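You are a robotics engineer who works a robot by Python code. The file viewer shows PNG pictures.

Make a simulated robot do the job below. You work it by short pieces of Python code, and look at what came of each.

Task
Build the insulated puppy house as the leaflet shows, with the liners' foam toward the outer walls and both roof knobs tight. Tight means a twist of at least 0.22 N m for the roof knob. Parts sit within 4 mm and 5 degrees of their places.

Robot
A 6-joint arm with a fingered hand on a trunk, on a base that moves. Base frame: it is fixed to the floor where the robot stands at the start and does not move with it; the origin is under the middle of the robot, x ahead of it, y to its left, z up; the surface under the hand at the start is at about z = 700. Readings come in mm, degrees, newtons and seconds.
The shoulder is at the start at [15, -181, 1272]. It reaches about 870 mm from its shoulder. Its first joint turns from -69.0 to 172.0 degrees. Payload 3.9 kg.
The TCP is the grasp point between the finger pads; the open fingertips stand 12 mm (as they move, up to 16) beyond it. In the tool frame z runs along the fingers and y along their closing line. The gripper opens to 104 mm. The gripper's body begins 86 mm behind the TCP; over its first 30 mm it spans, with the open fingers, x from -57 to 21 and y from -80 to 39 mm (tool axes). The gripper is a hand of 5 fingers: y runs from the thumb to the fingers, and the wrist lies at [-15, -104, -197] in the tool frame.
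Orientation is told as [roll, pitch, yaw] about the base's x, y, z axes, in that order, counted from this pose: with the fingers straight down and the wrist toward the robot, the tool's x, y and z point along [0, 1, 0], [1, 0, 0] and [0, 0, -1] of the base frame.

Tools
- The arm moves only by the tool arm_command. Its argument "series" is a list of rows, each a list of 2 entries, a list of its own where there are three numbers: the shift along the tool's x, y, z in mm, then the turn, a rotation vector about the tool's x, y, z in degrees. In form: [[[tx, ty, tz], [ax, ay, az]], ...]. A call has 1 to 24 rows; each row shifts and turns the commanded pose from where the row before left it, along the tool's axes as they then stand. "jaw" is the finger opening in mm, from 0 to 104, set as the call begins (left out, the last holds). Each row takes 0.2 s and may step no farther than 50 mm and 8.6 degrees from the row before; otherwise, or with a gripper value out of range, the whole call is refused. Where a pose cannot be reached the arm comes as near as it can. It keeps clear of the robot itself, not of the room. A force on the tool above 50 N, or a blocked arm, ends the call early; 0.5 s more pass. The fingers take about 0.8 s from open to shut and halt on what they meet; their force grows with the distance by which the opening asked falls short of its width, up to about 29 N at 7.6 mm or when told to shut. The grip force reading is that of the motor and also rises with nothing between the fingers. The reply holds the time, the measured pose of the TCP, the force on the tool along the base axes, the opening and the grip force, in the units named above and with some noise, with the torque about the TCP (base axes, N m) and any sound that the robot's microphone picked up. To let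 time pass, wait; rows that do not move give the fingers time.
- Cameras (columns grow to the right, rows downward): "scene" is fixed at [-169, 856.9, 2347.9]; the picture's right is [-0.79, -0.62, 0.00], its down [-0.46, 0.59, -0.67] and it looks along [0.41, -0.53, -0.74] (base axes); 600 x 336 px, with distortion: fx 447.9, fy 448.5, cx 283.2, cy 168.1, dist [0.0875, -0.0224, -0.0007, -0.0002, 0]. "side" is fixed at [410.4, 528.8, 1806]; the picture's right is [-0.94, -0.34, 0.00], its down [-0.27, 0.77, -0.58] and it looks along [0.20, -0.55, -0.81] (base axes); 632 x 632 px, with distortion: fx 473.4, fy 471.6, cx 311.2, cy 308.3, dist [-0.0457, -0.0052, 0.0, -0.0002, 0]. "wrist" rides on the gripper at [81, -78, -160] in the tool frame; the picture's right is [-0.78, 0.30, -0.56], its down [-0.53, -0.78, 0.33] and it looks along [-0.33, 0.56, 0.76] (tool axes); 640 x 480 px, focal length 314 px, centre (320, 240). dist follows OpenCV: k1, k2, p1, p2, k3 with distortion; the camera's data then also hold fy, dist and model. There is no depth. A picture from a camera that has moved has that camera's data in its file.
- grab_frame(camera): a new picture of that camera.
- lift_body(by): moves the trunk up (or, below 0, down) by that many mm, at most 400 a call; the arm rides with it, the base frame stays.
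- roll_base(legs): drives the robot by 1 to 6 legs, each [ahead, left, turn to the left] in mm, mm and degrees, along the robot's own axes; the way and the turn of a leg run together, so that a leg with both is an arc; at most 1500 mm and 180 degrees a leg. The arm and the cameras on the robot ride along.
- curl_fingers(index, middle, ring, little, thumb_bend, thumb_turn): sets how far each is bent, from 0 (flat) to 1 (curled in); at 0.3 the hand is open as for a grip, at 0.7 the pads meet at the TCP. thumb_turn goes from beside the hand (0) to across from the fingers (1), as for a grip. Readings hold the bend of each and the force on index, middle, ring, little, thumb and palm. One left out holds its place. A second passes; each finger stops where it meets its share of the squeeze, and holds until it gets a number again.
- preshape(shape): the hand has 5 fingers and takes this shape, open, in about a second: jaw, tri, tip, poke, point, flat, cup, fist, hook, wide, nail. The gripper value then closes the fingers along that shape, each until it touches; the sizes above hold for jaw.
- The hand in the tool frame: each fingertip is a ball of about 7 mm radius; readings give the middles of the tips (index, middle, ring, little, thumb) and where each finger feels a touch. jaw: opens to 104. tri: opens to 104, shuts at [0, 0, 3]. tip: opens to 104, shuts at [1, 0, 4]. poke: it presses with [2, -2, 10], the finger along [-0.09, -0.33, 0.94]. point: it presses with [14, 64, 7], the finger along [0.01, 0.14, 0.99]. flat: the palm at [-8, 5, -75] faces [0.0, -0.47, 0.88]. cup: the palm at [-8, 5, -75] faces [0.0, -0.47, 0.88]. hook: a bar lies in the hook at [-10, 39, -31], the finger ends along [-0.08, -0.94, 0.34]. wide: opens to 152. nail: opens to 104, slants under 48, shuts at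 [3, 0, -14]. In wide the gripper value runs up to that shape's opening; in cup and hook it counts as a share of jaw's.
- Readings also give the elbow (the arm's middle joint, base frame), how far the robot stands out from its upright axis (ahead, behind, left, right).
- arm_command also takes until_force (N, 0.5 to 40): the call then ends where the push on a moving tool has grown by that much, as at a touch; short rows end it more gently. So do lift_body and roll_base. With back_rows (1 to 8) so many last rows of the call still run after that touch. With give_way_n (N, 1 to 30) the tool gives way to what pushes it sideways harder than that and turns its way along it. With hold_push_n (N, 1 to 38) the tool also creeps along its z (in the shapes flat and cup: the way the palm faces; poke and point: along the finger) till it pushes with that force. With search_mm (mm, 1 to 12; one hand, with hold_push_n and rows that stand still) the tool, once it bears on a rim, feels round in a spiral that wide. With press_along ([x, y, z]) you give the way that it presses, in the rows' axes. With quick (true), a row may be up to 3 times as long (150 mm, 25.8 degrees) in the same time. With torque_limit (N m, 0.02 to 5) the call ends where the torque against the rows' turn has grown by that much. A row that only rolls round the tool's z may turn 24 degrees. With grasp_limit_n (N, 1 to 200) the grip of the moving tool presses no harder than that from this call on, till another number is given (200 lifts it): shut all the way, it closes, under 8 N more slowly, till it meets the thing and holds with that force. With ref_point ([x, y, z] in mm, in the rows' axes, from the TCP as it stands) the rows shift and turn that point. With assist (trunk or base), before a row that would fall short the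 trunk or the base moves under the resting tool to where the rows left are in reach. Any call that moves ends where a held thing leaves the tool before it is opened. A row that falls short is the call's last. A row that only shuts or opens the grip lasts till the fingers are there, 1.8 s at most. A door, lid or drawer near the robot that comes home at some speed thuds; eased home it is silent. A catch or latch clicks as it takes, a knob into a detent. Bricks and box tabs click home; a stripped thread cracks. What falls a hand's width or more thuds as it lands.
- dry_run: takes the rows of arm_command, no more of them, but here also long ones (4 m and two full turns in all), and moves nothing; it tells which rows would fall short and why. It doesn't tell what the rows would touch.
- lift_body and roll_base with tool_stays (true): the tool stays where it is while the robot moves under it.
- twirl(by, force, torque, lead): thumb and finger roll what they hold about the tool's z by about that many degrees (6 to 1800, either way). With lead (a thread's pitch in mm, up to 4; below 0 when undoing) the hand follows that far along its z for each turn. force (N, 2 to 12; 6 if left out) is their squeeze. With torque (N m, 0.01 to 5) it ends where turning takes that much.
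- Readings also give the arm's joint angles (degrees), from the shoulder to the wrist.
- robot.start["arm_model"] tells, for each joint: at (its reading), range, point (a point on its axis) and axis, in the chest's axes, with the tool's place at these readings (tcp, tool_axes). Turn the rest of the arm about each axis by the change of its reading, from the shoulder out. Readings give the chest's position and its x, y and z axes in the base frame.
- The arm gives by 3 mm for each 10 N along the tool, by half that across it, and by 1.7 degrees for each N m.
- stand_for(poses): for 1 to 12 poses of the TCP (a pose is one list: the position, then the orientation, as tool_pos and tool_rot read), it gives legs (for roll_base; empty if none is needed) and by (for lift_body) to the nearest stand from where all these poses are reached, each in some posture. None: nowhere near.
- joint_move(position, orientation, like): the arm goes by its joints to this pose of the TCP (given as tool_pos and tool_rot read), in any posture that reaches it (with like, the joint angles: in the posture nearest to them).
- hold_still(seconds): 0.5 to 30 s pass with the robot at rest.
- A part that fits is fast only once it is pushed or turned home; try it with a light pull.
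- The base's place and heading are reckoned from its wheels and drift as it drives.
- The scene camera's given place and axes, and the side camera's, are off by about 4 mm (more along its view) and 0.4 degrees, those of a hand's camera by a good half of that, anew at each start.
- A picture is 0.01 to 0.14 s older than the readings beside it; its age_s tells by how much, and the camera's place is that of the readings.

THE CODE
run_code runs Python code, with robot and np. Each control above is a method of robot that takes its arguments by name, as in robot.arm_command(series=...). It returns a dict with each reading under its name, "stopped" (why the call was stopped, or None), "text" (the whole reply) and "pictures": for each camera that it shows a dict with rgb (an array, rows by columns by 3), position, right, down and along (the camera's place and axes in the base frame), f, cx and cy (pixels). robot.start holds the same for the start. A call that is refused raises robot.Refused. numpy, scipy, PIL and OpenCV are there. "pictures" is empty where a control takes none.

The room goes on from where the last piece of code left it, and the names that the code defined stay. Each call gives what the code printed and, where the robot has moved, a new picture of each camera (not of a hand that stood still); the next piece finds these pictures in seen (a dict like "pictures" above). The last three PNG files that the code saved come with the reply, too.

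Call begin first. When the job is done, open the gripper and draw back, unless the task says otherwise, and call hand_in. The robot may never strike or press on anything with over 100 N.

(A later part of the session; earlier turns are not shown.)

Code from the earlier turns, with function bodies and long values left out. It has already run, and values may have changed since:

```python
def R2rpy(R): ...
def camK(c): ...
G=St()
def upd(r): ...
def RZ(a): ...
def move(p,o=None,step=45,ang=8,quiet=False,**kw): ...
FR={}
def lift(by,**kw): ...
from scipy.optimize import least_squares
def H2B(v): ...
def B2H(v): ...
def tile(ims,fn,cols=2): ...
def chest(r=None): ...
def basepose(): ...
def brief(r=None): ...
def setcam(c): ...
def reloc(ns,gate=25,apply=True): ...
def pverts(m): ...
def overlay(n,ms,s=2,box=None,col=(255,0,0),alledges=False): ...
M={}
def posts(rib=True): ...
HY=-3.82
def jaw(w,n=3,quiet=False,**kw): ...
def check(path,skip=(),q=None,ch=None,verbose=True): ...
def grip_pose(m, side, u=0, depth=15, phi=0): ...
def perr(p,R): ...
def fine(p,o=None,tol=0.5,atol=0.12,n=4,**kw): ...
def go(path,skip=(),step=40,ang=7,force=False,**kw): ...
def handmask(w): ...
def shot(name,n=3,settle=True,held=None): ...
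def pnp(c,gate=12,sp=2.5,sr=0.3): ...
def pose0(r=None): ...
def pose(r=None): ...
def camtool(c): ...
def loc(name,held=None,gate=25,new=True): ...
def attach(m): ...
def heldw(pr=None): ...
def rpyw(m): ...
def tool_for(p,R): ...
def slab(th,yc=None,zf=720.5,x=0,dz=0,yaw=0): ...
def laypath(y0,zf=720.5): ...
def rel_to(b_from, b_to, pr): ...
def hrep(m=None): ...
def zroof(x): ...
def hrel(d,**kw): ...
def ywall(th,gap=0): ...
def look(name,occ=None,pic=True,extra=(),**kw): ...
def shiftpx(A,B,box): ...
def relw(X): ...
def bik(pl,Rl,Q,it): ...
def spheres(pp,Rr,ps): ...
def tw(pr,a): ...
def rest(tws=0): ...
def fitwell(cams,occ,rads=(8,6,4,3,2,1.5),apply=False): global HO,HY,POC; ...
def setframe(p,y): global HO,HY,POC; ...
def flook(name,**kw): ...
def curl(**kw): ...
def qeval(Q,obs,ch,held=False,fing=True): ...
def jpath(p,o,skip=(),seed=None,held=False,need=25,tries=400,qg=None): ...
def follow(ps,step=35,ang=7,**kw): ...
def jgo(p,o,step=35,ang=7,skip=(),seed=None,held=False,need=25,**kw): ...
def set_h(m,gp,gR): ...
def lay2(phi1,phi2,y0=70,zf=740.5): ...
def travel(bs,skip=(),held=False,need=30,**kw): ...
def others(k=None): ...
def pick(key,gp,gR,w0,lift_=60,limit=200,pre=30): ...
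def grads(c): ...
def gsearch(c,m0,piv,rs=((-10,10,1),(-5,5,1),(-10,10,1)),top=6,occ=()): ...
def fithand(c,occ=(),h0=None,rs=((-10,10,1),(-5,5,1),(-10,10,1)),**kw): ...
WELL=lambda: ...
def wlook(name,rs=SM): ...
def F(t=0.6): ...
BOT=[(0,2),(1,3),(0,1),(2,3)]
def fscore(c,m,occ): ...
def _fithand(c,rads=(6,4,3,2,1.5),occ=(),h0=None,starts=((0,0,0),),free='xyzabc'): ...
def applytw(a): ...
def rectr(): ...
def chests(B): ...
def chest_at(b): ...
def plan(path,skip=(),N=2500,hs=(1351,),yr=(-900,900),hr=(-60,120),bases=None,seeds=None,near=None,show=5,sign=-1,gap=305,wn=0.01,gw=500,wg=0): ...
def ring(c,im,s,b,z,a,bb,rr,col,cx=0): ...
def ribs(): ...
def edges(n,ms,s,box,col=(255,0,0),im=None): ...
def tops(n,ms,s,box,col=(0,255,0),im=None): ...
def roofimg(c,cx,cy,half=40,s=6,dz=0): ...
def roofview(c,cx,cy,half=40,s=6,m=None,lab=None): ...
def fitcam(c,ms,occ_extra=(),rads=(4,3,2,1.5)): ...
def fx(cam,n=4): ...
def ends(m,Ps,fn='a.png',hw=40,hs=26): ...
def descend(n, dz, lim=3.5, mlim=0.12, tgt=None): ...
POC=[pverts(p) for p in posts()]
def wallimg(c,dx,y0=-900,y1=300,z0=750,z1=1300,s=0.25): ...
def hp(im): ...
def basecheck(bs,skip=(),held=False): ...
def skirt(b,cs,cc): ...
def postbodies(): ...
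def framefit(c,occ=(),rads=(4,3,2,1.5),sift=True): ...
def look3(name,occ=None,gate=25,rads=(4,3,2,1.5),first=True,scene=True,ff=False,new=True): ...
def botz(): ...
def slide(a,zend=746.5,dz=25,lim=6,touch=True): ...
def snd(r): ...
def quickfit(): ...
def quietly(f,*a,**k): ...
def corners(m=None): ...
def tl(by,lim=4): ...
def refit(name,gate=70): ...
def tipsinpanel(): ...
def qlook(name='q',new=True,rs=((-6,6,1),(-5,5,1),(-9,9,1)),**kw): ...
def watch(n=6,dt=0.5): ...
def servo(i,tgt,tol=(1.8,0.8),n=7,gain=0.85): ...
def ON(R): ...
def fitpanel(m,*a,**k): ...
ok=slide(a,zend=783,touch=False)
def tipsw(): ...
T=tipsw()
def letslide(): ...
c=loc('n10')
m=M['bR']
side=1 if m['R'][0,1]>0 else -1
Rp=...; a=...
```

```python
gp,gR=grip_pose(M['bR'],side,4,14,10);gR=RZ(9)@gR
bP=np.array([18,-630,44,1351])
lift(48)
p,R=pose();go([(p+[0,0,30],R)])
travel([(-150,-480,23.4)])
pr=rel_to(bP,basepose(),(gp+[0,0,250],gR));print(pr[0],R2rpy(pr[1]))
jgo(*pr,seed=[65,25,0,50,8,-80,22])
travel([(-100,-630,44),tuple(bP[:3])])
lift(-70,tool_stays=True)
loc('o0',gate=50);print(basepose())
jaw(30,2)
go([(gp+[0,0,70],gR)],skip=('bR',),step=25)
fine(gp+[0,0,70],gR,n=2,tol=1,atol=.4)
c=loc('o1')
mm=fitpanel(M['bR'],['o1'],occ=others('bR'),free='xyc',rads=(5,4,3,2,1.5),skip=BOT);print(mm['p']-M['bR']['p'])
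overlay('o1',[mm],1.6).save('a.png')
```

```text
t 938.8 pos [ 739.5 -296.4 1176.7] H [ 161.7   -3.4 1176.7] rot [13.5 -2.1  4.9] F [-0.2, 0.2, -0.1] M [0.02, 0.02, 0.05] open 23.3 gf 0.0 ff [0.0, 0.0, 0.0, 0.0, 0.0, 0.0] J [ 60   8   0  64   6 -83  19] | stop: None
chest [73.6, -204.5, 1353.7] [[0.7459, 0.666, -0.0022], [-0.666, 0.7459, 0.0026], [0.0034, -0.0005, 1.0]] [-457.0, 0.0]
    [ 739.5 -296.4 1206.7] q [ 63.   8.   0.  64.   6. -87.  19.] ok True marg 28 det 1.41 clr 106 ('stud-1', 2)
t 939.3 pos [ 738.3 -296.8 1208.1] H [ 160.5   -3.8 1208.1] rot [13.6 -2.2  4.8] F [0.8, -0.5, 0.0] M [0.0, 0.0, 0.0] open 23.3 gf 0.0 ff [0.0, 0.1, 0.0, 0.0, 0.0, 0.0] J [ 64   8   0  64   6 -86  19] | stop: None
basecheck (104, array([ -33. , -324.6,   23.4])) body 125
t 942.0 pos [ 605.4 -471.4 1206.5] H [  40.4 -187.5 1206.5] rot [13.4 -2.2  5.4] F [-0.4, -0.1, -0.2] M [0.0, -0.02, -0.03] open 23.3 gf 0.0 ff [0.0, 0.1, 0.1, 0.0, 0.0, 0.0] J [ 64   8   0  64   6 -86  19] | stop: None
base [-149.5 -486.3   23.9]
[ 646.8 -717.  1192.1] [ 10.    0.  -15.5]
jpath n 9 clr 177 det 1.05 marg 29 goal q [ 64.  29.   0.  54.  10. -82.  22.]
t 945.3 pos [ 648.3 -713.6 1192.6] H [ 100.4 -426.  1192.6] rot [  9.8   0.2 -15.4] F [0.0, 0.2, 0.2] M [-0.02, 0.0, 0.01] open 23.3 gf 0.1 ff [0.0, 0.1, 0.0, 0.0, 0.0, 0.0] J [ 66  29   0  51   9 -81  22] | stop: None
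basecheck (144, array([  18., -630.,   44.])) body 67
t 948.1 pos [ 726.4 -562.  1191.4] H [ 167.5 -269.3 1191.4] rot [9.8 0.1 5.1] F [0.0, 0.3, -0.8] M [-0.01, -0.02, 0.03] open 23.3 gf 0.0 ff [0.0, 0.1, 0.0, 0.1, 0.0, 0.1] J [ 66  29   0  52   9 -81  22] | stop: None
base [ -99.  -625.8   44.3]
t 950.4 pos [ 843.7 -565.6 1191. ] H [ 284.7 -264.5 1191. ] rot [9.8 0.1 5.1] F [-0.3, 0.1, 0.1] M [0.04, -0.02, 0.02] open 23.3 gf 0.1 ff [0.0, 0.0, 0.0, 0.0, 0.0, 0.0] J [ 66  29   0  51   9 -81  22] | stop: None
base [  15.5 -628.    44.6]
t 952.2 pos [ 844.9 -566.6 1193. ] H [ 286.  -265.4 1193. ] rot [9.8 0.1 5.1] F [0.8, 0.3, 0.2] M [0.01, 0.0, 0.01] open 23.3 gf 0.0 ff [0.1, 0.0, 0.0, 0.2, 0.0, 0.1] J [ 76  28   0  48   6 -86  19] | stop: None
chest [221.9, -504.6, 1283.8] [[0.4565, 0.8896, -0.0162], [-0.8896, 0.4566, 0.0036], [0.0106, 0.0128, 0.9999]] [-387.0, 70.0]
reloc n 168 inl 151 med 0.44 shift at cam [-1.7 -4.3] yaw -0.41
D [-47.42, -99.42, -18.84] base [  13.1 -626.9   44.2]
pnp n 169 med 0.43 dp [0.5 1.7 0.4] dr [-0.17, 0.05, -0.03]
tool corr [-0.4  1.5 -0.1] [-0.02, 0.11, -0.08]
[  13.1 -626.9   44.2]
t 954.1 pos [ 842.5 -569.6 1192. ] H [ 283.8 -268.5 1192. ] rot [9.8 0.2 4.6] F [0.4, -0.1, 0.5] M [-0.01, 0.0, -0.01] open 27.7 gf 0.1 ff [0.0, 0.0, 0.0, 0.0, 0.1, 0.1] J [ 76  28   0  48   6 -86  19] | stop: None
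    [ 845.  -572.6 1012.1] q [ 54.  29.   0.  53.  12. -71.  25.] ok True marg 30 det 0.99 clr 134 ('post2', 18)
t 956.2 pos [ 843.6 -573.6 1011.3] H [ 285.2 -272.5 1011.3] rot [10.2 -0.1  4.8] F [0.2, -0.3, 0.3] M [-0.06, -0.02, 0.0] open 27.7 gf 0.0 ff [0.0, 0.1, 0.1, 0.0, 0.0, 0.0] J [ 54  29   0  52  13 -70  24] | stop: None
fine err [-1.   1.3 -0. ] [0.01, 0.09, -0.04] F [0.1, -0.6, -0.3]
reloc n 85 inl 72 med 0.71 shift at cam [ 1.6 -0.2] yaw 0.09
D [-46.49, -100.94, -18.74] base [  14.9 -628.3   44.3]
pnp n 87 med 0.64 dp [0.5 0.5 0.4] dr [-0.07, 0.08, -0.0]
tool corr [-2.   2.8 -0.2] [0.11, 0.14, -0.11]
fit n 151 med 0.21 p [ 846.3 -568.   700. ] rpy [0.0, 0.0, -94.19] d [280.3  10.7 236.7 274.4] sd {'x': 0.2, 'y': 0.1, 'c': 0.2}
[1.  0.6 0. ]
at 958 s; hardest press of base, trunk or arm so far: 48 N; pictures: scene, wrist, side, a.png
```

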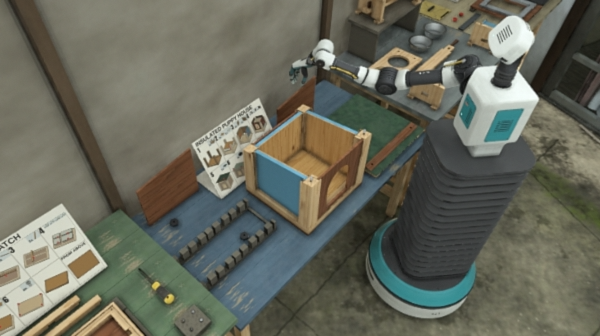

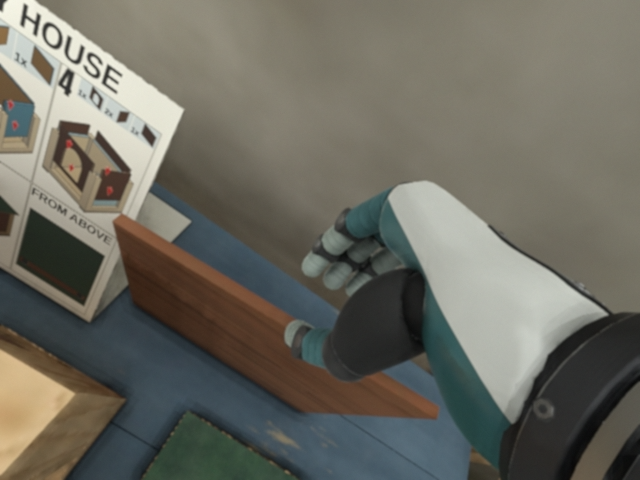

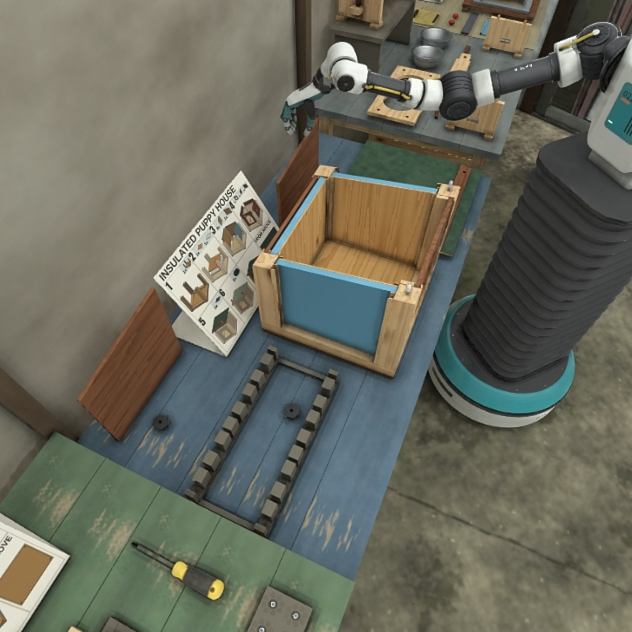

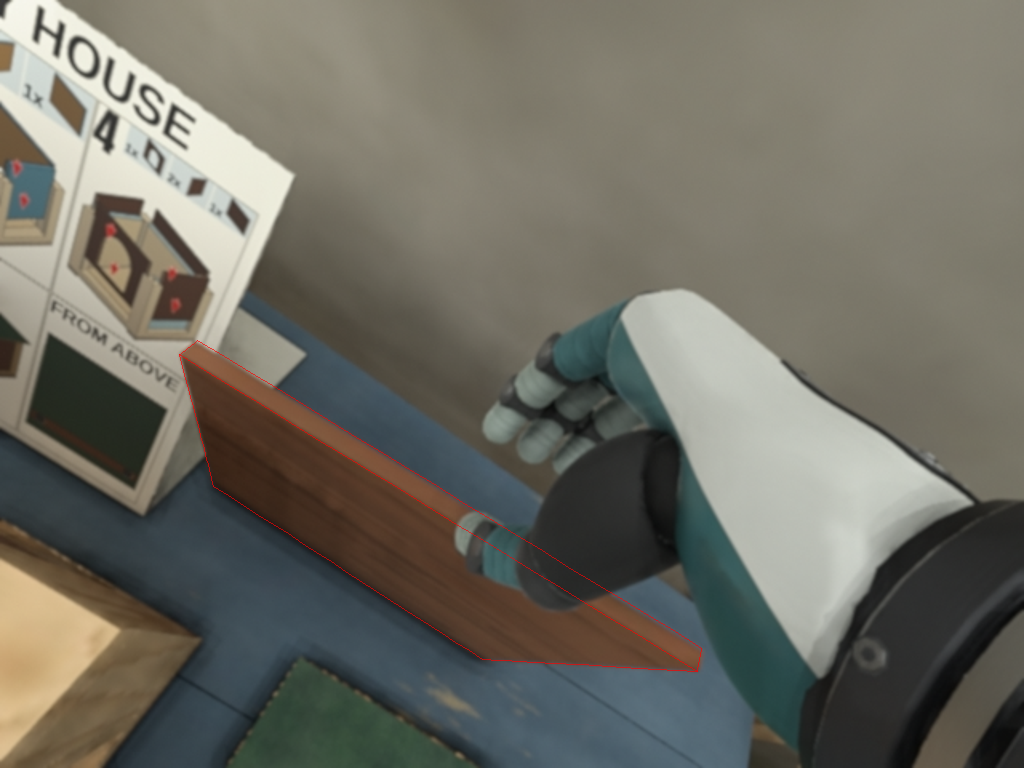

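```python
import inspect
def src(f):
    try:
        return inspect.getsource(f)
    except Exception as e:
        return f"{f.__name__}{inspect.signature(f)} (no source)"
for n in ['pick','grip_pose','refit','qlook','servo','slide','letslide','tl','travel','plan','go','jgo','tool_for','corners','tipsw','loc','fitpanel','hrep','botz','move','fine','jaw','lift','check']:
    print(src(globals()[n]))
print(mm, side)
```

```text
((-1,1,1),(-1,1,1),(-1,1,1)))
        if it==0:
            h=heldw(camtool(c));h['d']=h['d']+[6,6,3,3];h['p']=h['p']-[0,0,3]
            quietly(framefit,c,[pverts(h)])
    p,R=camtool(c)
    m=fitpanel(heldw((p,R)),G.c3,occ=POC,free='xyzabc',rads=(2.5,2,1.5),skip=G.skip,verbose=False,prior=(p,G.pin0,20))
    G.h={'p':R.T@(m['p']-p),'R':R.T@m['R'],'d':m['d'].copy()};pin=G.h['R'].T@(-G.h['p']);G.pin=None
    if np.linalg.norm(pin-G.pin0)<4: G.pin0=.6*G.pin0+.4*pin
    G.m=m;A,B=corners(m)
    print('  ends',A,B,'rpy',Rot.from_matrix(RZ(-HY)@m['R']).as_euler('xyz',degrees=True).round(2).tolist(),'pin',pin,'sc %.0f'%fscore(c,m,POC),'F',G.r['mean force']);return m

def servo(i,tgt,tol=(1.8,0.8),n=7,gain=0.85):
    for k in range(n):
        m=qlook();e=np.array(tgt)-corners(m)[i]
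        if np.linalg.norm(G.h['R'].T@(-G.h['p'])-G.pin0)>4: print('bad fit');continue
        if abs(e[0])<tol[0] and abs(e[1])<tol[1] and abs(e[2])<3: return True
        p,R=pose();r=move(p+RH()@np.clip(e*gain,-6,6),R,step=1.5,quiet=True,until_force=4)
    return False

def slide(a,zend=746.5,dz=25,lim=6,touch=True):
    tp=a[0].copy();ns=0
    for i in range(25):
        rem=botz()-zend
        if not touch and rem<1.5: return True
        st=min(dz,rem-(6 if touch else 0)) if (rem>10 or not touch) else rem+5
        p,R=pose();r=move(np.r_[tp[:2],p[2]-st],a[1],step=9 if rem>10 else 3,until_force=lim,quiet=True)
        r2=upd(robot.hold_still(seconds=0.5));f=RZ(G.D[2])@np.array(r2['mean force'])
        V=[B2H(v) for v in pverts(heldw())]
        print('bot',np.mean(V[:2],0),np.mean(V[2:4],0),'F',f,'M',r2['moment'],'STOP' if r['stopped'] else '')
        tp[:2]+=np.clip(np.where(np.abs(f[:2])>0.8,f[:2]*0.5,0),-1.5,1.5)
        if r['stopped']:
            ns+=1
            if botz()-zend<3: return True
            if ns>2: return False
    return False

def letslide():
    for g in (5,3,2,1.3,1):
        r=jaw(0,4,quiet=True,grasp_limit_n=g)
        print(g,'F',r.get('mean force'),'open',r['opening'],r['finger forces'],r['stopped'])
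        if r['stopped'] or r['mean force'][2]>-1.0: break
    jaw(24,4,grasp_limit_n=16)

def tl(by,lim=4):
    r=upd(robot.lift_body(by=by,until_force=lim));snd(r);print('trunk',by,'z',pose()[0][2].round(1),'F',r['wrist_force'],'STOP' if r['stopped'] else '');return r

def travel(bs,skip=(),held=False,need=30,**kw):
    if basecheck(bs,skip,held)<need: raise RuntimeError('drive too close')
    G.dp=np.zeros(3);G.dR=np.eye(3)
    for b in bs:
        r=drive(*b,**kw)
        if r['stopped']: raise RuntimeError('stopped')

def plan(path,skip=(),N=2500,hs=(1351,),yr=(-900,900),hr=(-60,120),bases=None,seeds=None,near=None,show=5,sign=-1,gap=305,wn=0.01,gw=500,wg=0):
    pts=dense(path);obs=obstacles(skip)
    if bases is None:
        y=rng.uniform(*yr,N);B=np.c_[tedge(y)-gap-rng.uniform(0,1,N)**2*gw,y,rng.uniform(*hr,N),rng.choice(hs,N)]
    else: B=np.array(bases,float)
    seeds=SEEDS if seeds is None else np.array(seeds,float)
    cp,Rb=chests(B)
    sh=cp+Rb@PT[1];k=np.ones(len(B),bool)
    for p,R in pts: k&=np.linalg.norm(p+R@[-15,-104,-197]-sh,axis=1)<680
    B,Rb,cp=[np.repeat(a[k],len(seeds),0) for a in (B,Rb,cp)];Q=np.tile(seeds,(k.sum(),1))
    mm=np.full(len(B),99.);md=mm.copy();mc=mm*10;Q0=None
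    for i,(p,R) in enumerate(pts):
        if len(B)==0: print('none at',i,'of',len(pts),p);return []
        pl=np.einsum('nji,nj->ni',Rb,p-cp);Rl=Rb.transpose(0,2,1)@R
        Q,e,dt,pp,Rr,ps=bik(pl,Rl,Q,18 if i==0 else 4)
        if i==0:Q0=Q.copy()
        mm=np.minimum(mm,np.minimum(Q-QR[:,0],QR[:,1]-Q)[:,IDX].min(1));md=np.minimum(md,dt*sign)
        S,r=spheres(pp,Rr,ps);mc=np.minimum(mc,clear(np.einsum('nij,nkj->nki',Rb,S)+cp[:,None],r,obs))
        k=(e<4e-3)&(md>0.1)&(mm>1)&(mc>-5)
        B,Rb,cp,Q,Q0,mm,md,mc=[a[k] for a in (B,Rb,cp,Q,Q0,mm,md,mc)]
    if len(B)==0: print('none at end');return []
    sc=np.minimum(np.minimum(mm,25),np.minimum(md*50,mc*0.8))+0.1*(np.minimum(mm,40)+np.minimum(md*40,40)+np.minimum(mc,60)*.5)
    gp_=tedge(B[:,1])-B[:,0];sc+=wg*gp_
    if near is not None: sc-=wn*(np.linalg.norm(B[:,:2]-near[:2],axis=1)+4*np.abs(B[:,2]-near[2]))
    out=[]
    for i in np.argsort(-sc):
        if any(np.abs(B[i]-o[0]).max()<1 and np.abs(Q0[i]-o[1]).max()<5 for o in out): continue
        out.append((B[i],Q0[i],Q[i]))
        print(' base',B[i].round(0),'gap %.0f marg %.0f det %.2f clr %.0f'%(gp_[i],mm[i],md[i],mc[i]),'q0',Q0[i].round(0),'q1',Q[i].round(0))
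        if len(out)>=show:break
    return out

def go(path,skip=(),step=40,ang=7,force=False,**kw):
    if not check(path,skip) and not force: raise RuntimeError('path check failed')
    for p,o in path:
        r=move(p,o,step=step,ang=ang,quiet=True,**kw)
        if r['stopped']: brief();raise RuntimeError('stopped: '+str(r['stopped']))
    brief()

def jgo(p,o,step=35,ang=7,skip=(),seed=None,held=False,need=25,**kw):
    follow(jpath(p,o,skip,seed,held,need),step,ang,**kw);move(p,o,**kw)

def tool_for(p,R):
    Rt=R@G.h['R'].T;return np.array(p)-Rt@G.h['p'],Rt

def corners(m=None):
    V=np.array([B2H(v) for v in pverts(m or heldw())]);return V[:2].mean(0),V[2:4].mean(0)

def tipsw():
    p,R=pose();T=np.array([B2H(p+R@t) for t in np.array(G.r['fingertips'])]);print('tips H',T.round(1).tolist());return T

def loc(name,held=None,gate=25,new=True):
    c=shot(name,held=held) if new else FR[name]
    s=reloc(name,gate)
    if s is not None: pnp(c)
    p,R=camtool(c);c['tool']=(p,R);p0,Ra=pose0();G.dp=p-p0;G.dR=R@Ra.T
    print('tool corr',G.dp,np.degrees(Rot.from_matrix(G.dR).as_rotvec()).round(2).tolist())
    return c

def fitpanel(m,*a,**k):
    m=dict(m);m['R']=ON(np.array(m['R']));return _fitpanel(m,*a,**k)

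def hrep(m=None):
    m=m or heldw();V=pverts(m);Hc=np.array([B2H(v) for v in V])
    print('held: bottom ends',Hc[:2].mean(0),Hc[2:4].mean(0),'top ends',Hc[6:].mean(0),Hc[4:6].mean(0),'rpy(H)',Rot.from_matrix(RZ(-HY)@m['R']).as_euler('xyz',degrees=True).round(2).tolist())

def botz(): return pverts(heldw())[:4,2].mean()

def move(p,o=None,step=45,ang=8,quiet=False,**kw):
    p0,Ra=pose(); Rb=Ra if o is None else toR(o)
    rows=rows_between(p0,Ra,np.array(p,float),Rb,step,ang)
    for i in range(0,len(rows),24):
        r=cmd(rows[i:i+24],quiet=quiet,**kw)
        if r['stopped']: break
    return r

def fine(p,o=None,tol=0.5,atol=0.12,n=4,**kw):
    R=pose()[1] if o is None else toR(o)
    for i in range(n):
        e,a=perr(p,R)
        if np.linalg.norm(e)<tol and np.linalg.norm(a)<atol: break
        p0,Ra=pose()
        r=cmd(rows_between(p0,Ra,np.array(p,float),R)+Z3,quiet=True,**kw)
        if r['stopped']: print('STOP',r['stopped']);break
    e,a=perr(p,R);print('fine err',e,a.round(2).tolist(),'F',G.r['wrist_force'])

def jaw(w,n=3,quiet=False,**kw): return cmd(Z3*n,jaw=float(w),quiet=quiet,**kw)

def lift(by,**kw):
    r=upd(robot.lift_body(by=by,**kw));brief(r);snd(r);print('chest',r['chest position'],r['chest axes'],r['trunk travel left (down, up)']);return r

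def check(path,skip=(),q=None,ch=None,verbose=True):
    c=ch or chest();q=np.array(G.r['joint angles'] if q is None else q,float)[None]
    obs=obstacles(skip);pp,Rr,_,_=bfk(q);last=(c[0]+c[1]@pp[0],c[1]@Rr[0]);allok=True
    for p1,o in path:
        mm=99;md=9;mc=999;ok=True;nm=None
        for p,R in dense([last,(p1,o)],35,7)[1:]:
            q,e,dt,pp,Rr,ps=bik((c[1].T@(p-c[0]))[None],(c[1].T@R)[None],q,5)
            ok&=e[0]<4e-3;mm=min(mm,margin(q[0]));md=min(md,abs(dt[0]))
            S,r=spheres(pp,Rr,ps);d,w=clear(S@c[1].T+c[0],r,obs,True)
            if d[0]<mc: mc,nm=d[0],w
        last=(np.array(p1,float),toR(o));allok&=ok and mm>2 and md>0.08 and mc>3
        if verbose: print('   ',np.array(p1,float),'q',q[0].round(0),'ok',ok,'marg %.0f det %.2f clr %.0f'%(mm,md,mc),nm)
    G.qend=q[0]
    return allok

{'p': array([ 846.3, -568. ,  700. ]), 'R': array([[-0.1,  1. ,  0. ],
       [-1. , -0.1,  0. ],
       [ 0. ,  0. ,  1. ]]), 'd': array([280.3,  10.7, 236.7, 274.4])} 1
at 958 s; hardest press of base, trunk or arm so far: 48 N; pictures: none, as the robot has not moved
```

```python
M['bR']=mm
gp,gR=grip_pose(M['bR'],side,4,14,10); gR=RZ(9)@gR; gp=gp+gR[:,1]*1.5
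print(gp,R2rpy(gR),pose()[0],R2rpy(pose()[1]))
print(check([(gp+[0,0,30],gR),(gp,gR),(gp+[0,0,60],gR)],skip=('bR',)))
pick('bR',gp,gR,28,limit=17)
brief()
print(G.r['finger forces'],G.r['opening'])
```

```text
[ 847.5 -571.9  942.1] [10.   0.   4.8] [ 846.1 -572.8 1012.3] [10.1 -0.1  4.7]
    [ 847.5 -571.9  972.1] q [ 52.  28.   0.  49.  12. -65.  24.] ok True marg 47 det 0.90 clr 111 ('post2', 18)
    [ 847.5 -571.9  942.1] q [ 51.  28.   0.  45.  12. -60.  24.] ok True marg 43 det 0.81 clr 99 ('post2', 18)
    [ 847.5 -571.9 1002.1] q [ 53.  29.   0.  52.  12. -69.  24.] ok True marg 46 det 0.90 clr 111 ('post2', 18)
True
fine err [-0.   0.7  0.3] [0.26, 0.29, 0.16] F [-0.2, -0.2, 0.2]
t 961.7 pos [ 846.6 -569.8  943.2] H [ 287.9 -268.5  943.2] rot [10.2  0.   4.6] F [0.2, -0.2, -0.1] M [0.01, -0.01, 0.0] open 27.7 gf 0.1 ff [0.0, 0.0, 0.1, 0.1, 0.1, 0.0] J [ 53  28   0  41  12 -58  23] | stop: None
fine err [ 0.7 -0.7 -0.3] [0.08, -0.03, 0.16] F [0.4, -0.4, -0.6]
t 964.8 pos [ 846.8 -571.2  941.9] H [ 288.3 -269.8  941.9] rot [9.9 0.  4.7] F [0.2, -0.2, -1.0] M [0.05, -0.03, 0.02] open 4.1 gf 17.5 ff [9.0, 3.4, 2.0, 0.1, 14.4, 0.0] J [ 53  28   0  41  12 -58  23] | stop: None
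[[6.3, 8.8, 3.8], [-11.2, 7.3, 3.3], [-26.8, 4.2, -0.1], [-42.5, 5.2, -12.4], [0.6, -11.7, 3.5]]
t 964.8 pos [ 846.8 -571.2  941.9] H [ 288.3 -269.8  941.9] rot [9.9 0.  4.7] F [0.2, -0.2, -1.0] M [0.05, -0.03, 0.02] open 4.1 gf 17.5 ff [9.0, 3.4, 2.0, 0.1, 14.4, 0.0] J [ 53  28   0  41  12 -58  23] | stop: None
[9.0, 3.4, 2.0, 0.1, 14.4, 0.0] 4.1
at 965 s; hardest press of base, trunk or arm so far: 48 N; pictures: scene, wrist, side
```

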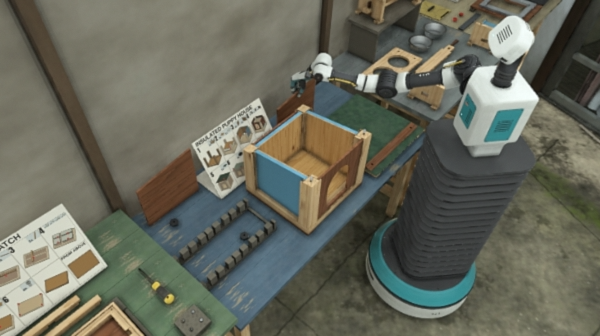

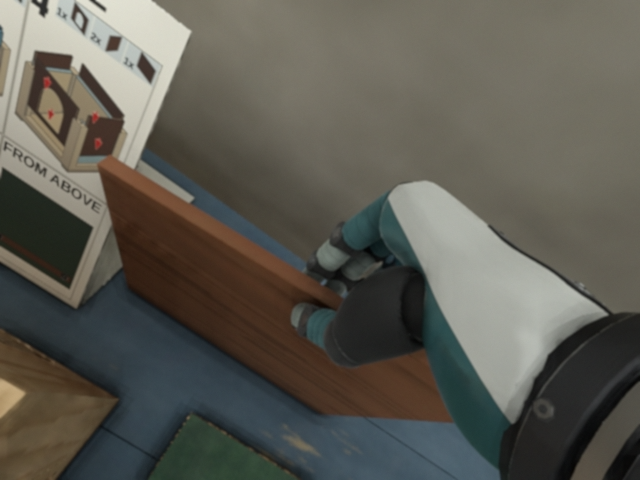

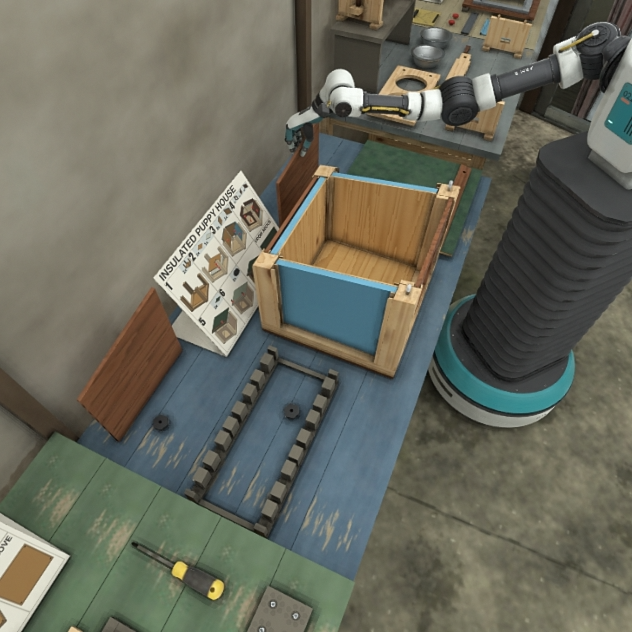

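```python
p,R=pose()
r=move(p+[0,0,12],R,step=6,quiet=True)
r=upd(robot.hold_still(seconds=0.5));print(r['mean force'],r['moment'],r['finger forces'])
r=move(p+[0,0,60],R,step=16)
hL=M.pop('bR');G.pin0=G.h['R'].T@(-G.h['p']);print(G.pin0)
m=refit('s1',gate=45)
print(chest(),G.r['trunk travel left (down, up)'] if 'trunk travel left (down, up)' in G.r else '')
```

```text
[-0.14, 0.15, -2.89] [0.03, 0.0, 0.02] [8.8, 3.4, 1.7, 0.0, 13.6, 0.1]
t 967.5 pos [ 844.4 -571.6 1001.7] H [ 285.8 -270.4 1001.7] rot [9.8 0.  4.6] F [-0.5, -0.8, -3.4] M [0.03, -0.01, 0.01] open 4.3 gf 17.2 ff [9.5, 3.2, 1.9, 0.1, 14.4, 0.1] J [ 54  29   0  50  12 -68  24] | stop: None
[  3.1   0.7 241.9]
reloc n 70 inl 57 med 0.78 shift at cam [-2.3  1. ] yaw -0.24
D [-46.96, -96.6, -18.98] base [  12.2 -624.2   44. ]
pnp n 73 med 0.70 dp [ 0.6  0.1 -0.1] dr [0.01, 0.05, 0.04]
tool corr [1.4 1.4 0.5] [-0.05, -0.01, 0.29]
scores [113, 112, 112, 112, 108, 113, 114] TCP in panel [  3.8   0.9 242.1] turn since last [-1.6, -0.89, -1.88]
held: bottom ends [ 284.9 -131.7  757.8] [ 275.1 -411.8  762.9] top ends [ 291.  -127.5  994.3] [ 282.1 -406.9 1037.2] rpy(H) [-1.42, -1.06, -92.02]
[  12.2 -624.2   44. ]
(array([  -0.9, -647.2, 1283.9]), array([[ 0.7, -0.7,  0. ],
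       [ 0.7,  0.7,  0. ],
       [-0. ,  0. ,  1. ]])) [-387.0, 70.0]
at 968 s; hardest press of base, trunk or arm so far: 48 N; pictures: scene, wrist, side, a.png
```

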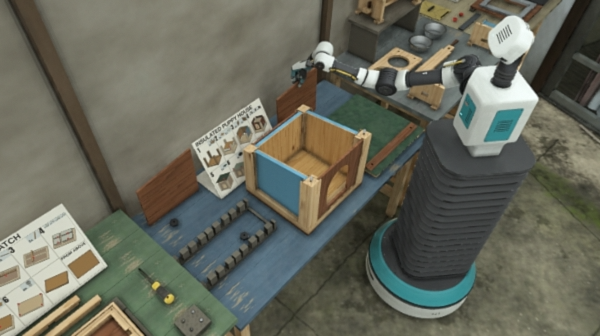

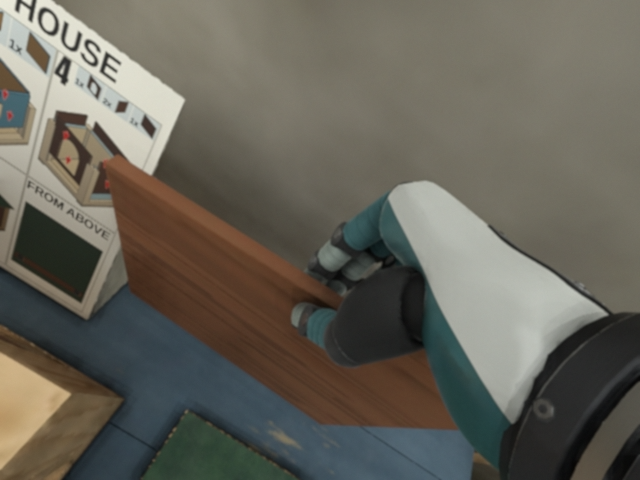

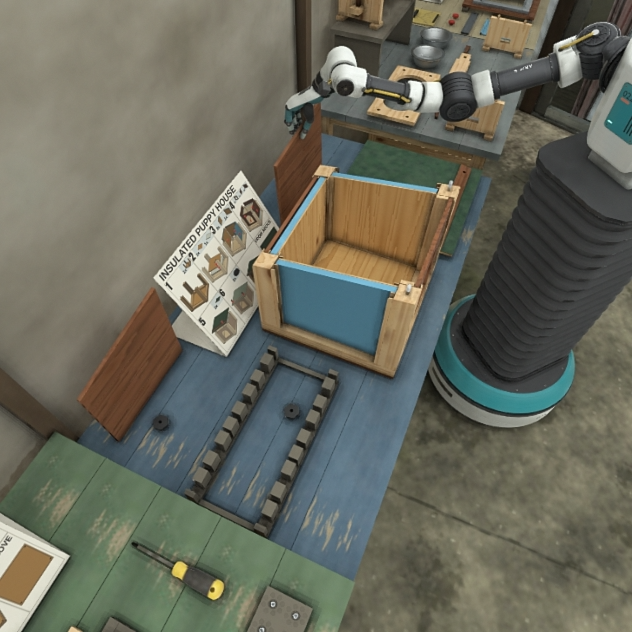

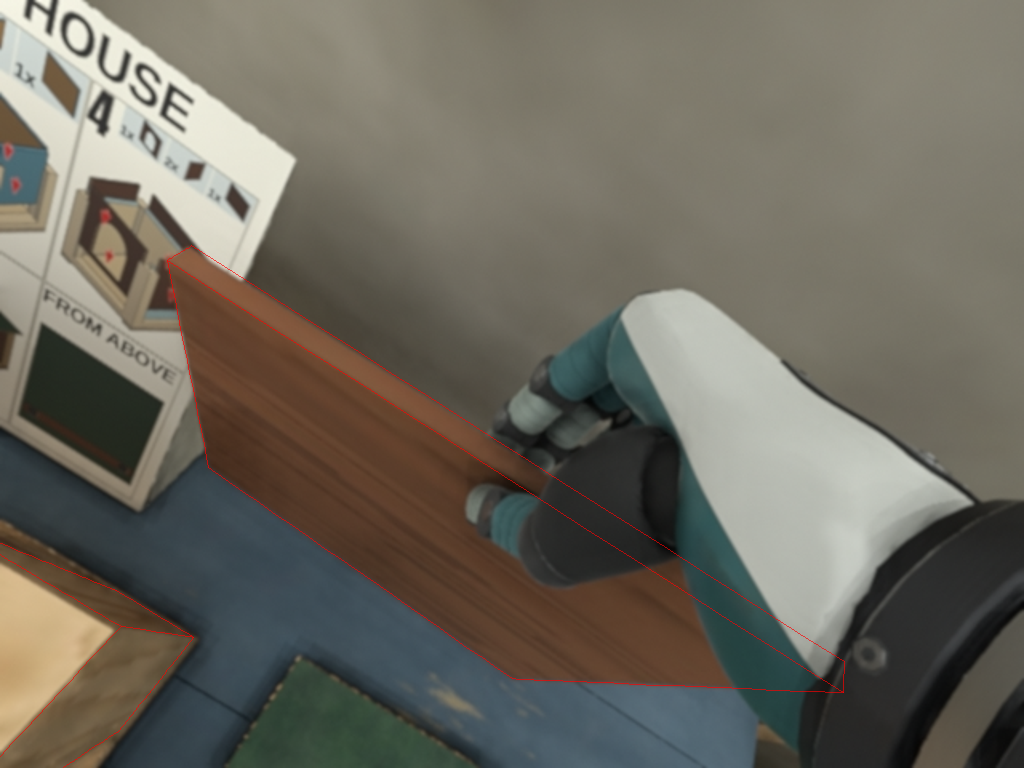

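```python
r=tl(68,lim=6)
p,R=pose()
print(check([(p+[0,0,130],R),(p+[0,0,262],R)]))
Rp=RZ(HY+180)
path=[tool_for(H2B([0,-189.6,z]),Rp) for z in (1090,1000,900,780)]
for a in path: print(a[0],R2rpy(a[1]))
out=plan(path,N=3000,yr=(-400,500),hr=(-70,60),gap=245,gw=200,show=6)
```

```text
trunk 68 z 1069.8 F [-0.5, -0.1, -3.4] 
    [ 845.8 -571.5 1199.8] q [ 67.  29.   0.  52.   9. -82.  21.] ok True marg 33 det 0.98 clr 144 ('wall', 17)
    [ 845.8 -571.5 1331.8] q [ 91.  26.   0.  34.  -1. -86.  16.] ok True marg 28 det 0.73 clr 146 ('wall', 17)
True
[ 561.2 -471.3 1332.1] [ 10.5  -1.7 -83.3]
[ 561.2 -471.3 1242.1] [ 10.5  -1.7 -83.3]
[ 561.2 -471.3 1142.1] [ 10.5  -1.7 -83.3]
[ 561.2 -471.3 1022.1] [ 10.5  -1.7 -83.3]
 base [ 100.  192.  -23. 1351.] gap 245 marg 27 det 1.01 clr 48 q0 [ 88.  11.   0.  35. -22. -88.  47.] q1 [ 55.  11.   0.  40. -20. -64.  60.]
 base [  85.  210.  -15. 1351.] gap 261 marg 26 det 0.98 clr 48 q0 [ 86.  21.   0.  37. -20. -89.  45.] q1 [ 51.  22.   0.  43. -13. -66.  61.]
 base [  69.  167.  -22. 1351.] gap 274 marg 28 det 0.91 clr 48 q0 [ 89.   9.   0.  31. -24. -87.  50.] q1 [ 57.   9.   0.  36. -23. -64.  63.]
 base [  19.  147.  -11. 1351.] gap 323 marg 25 det 0.95 clr 48 q0 [ 88.  17.   0.  33. -25. -89.  52.] q1 [ 54.  17.   0.  39. -20. -67.  68.]
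 base [  -0.  104.  -14. 1351.] gap 339 marg 25 det 0.94 clr 48 q0 [ 89.   9.   0.  31. -28. -90.  56.] q1 [ 56.  10.   0.  37. -26. -67.  71.]
 base [  71.  217.  -10. 1351.] gap 276 marg 27 det 0.88 clr 48 q0 [ 87.  26.   0.  35. -20. -88.  45.] q1 [ 50.  27.   0.  42. -11. -65.  62.]
at 973 s; hardest press of base, trunk or arm so far: 48 N; pictures: scene, wrist, side
```

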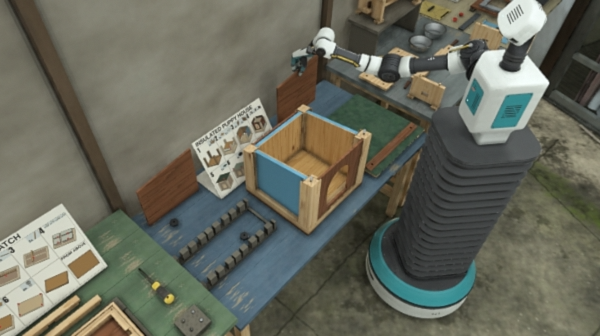

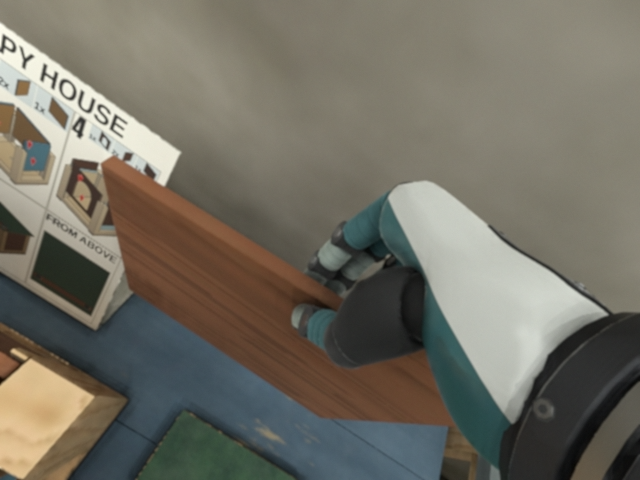

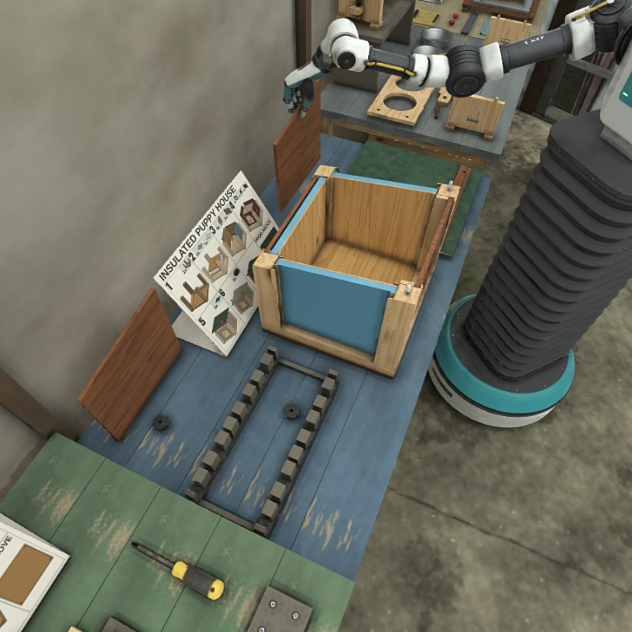

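```python
p,R=pose()
go([(p+[0,0,130],R),(p+[0,0,262],R)],step=25)
print(botz())
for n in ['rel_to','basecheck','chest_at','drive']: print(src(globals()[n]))
bs=[(-120,-560,25),(-120,-150,-5),(-60,150,-22),(69,167,-22)]
print(basecheck(bs,(),True))
```

```text
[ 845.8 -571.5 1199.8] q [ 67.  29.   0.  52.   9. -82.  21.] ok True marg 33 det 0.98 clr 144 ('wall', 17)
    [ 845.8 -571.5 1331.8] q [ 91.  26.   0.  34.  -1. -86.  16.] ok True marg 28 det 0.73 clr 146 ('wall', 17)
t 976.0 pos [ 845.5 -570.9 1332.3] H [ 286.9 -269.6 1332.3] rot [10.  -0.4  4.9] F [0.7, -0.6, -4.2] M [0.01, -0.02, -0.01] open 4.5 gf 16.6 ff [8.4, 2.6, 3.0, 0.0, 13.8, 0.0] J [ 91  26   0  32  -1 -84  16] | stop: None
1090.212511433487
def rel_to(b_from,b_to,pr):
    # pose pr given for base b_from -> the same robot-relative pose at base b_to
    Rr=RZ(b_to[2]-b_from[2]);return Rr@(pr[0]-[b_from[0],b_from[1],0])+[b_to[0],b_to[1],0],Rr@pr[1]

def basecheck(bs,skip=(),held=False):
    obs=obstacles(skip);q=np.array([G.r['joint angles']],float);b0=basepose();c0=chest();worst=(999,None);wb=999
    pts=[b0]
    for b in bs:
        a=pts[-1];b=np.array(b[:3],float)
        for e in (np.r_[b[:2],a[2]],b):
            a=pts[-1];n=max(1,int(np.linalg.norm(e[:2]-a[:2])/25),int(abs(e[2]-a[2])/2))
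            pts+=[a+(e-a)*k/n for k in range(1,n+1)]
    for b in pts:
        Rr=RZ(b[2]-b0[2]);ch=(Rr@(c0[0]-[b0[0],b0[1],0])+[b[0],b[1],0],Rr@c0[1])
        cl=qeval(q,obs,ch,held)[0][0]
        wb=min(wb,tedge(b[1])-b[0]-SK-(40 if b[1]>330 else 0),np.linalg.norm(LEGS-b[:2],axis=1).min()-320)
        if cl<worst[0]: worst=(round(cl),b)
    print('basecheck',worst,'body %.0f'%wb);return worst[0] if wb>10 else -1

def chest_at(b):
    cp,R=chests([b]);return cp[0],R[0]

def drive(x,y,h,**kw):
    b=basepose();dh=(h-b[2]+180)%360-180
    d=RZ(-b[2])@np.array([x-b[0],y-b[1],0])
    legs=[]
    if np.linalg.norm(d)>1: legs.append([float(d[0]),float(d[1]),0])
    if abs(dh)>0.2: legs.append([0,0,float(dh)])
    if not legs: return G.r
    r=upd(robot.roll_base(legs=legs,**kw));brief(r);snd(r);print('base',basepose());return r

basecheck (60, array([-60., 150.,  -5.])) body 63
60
at 976 s; hardest press of base, trunk or arm so far: 48 N; pictures: scene, wrist, side
```

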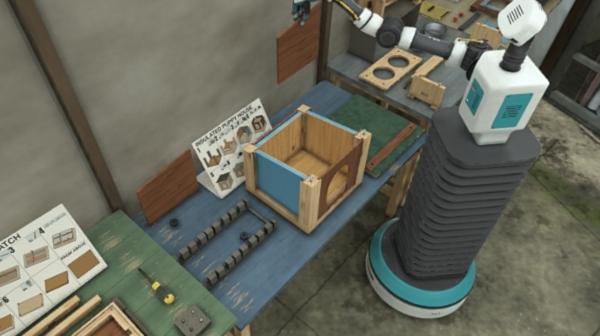

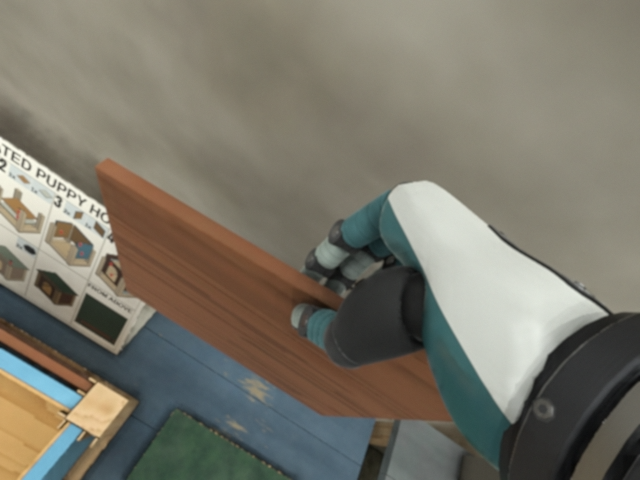

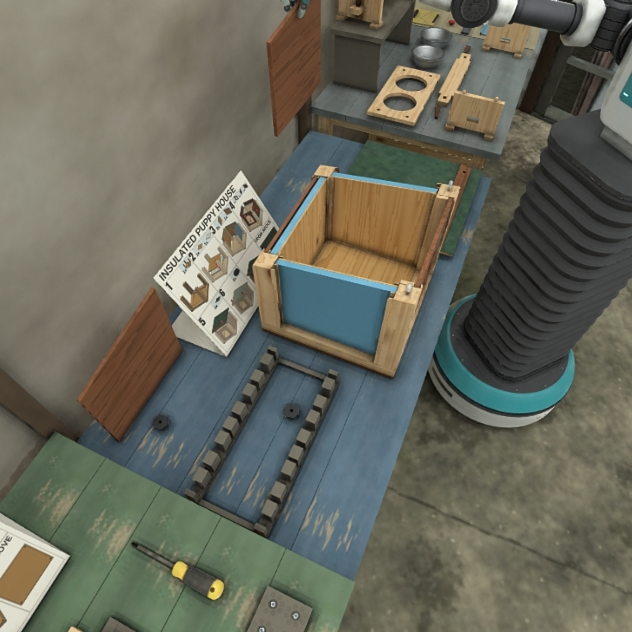

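```python
travel([(-120,-560,25),(-120,-150,-5),(-60,150,-22),(69,167,-22)],held=True)
a=tool_for(H2B([0,-189.6,1092]),Rp)
go([a],step=25,ang=5)
m=refit('s2',gate=70)
```

```text
basecheck (60, array([-60., 150.,  -5.])) body 63
t 978.7 pos [ 682.6 -779.5 1330.9] H [ 139.2 -489.3 1330.9] rot [  9.9  -0.4 -14.3] F [0.1, 0.2, -3.8] M [-0.03, -0.02, -0.01] open 3.9 gf 16.4 ff [8.6, 2.1, 2.5, 0.0, 13.1, 0.0] J [ 91  26   0  33  -1 -85  16] | stop: None
base [-120.5 -562.6   25. ]
t 983.4 pos [ 460.7 -741.8 1330.6] H [ -84.8 -467.5 1330.6] rot [ 10.   -0.3 -44.9] F [-0.1, 0.0, -3.4] M [0.0, 0.01, -0.03] open 3.9 gf 17.0 ff [8.0, 2.3, 2.4, 0.0, 12.8, 0.0] J [ 91  26   0  33  -1 -85  16] | stop: None
base [-122.1 -147.    -5.6]
t 986.9 pos [ 336.  -579.4 1330.5] H [-220.7 -314.4 1330.5] rot [ 10.   -0.3 -60.7] F [0.5, 0.0, -3.3] M [-0.01, 0.0, 0.03] open 3.1 gf 16.9 ff [8.6, 2.6, 2.7, 0.0, 13.7, 0.0] J [ 91  26   0  33   0 -85  16] | stop: None
base [-56.3 156.6 -21.5]
t 989.3 pos [ 458.9 -573.7 1332.2] H [ -98.5 -299.9 1332.2] rot [ 10.2  -0.4 -61.4] F [0.5, 0.0, -3.0] M [-0.01, -0.03, -0.03] open 3.3 gf 16.9 ff [8.9, 1.5, 2.6, 0.0, 13.1, 0.0] J [ 91  26   0  33   0 -85  16] | stop: None
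base [ 67.1 160.1 -22. ]
    [ 561.2 -471.3 1334.1] q [ 89.   8.   0.  32. -24. -88.  50.] ok True marg 26 det 0.89 clr 267 ('post1', 2)
t 991.6 pos [ 563.3 -468.6 1330.9] H [  -1.8 -187.7 1330.9] rot [ 10.4  -1.6 -82.9] F [0.0, 1.5, -2.8] M [-0.01, 0.02, -0.01] open 3.3 gf 16.7 ff [8.9, 1.6, 2.5, 0.1, 13.1, 0.1] J [ 89   8   0  31 -24 -87  50] | stop: None
reloc n 14 inl 6 med 3.19 shift at cam [ -3.4 -19.6] yaw -1.24
pnp n 6 med 3.04 dp [-1.5  0.1  3.5] dr [-0.83, 0.37, -1.0]
tool corr [-4.1 -0.9  4. ] [-0.88, 0.33, -0.98]
scores [34, 104, 74, 104, 52, 104, 75] TCP in panel [  3.7   1.2 242.8] turn since last [-0.27, 0.91, 2.63]
held: bottom ends [ 139.7 -185.5 1093.1] [-140.5 -195.  1090.8] top ends [ 137.7 -183.2 1329.8] [-142.8 -192.4 1365.2] rpy(H) [0.55, 0.47, -178.06]
[ 67.1 160.1 -22. ]
at 992 s; hardest press of base, trunk or arm so far: 48 N; pictures: scene, wrist, side, a.png
```

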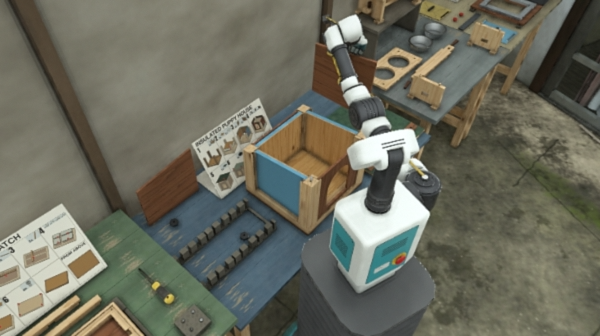

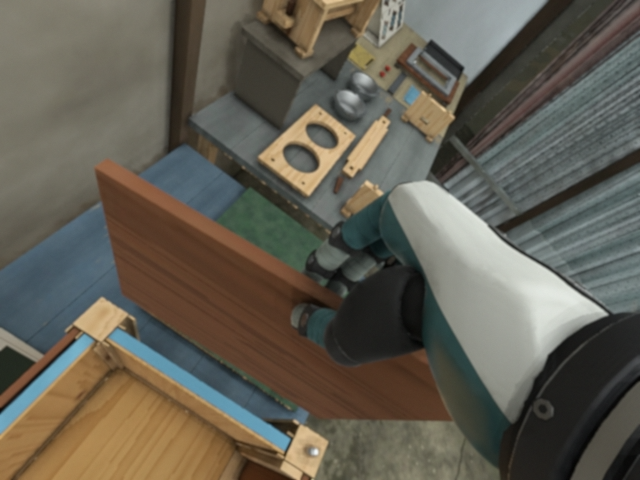

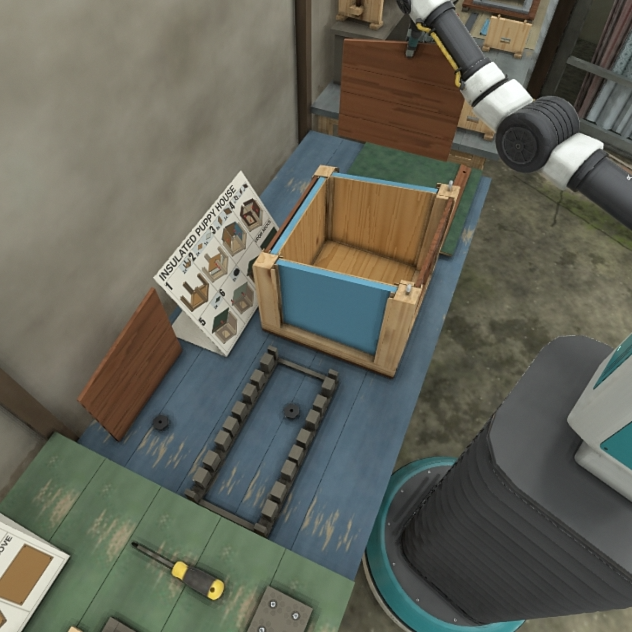

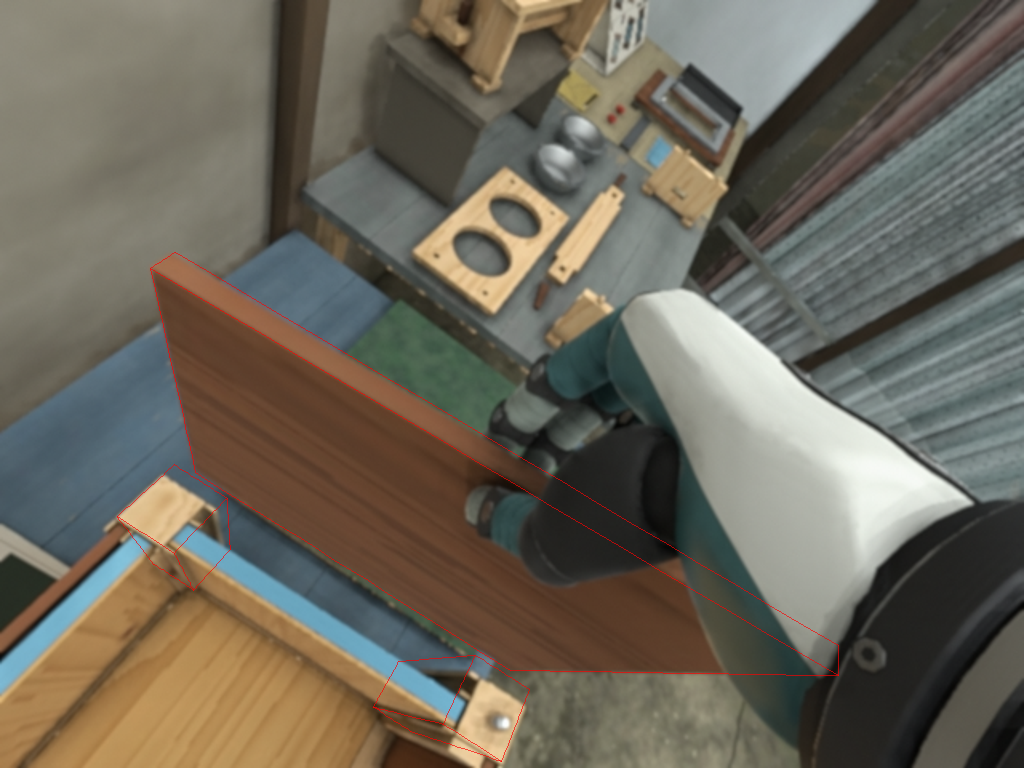

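```python
def manloc(name,XH,uv):
    c=FR[name];setcam(c);X=np.array([H2B(x) for x in XH]);uv=np.array(uv,float)
    c0=c['position'].copy();K,d,Rc,p=camK(c)
    def res(x):
        Rz=RZ(x[2]);p2=p+[x[0],x[1],0];Y=(X-p2)@(Rc@Rz.T).T
        return (313.6*Y[:,:2]/Y[:,2:]+[319.5,239.5]-uv).ravel()
    s=least_squares(res,np.zeros(3));print('manloc',s.x,s.fun.round(1))
    Rz=RZ(s.x[2]);t=Rz@(np.array([G.D[0],G.D[1],0])-c0)+c0+[s.x[0],s.x[1],0]
    G.D=np.array([t[0],t[1],G.D[2]+s.x[2]]);setcam(c);G.dp=np.zeros(3);G.dR=np.eye(3);print(basepose())
manloc('s2',[[189.5,-199,zroof(189.5)],[189.5,-153.5,zroof(189.5)],[-189.5,-199,zroof(-189.5)],[-144,-199,zroof(-144)]],np.array([[163,475],[118,519],[526,706],[480,679]])/1.6)
c=FR['s2'];reloc('s2',12)
h=heldw(camtool(c));h['d']=h['d']+[6,6,3,3];h['p']=h['p']-[0,0,3]
framefit(c,[pverts(h)])
hrep()
overlay('s2',[heldw()]+posts(False),1.6).save('a.png')
```

```text
manloc [ -4.1 -20.9  -0.9] [-0.3  0.  -1.  -1.1  0.5  0.7  1.4 -0.2]
[ 71.6 147.5 -22.9]
reloc n 9 inl 6 med 0.62 shift at cam [0.6 1.2] yaw -0.31
framefit n 51 8 med 0.31 [-0.3  0.3  1.4] [0.01, 0.09, -0.09]
held: bottom ends [ 139.8 -200.2 1090.1] [-140.3 -209.7 1086.6] top ends [ 136.9 -201.5 1326.8] [-143.7 -211.2 1361. ] rpy(H) [-0.3, 0.72, -178.07]
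at 992 s; hardest press of base, trunk or arm so far: 48 N; pictures: a.png
```

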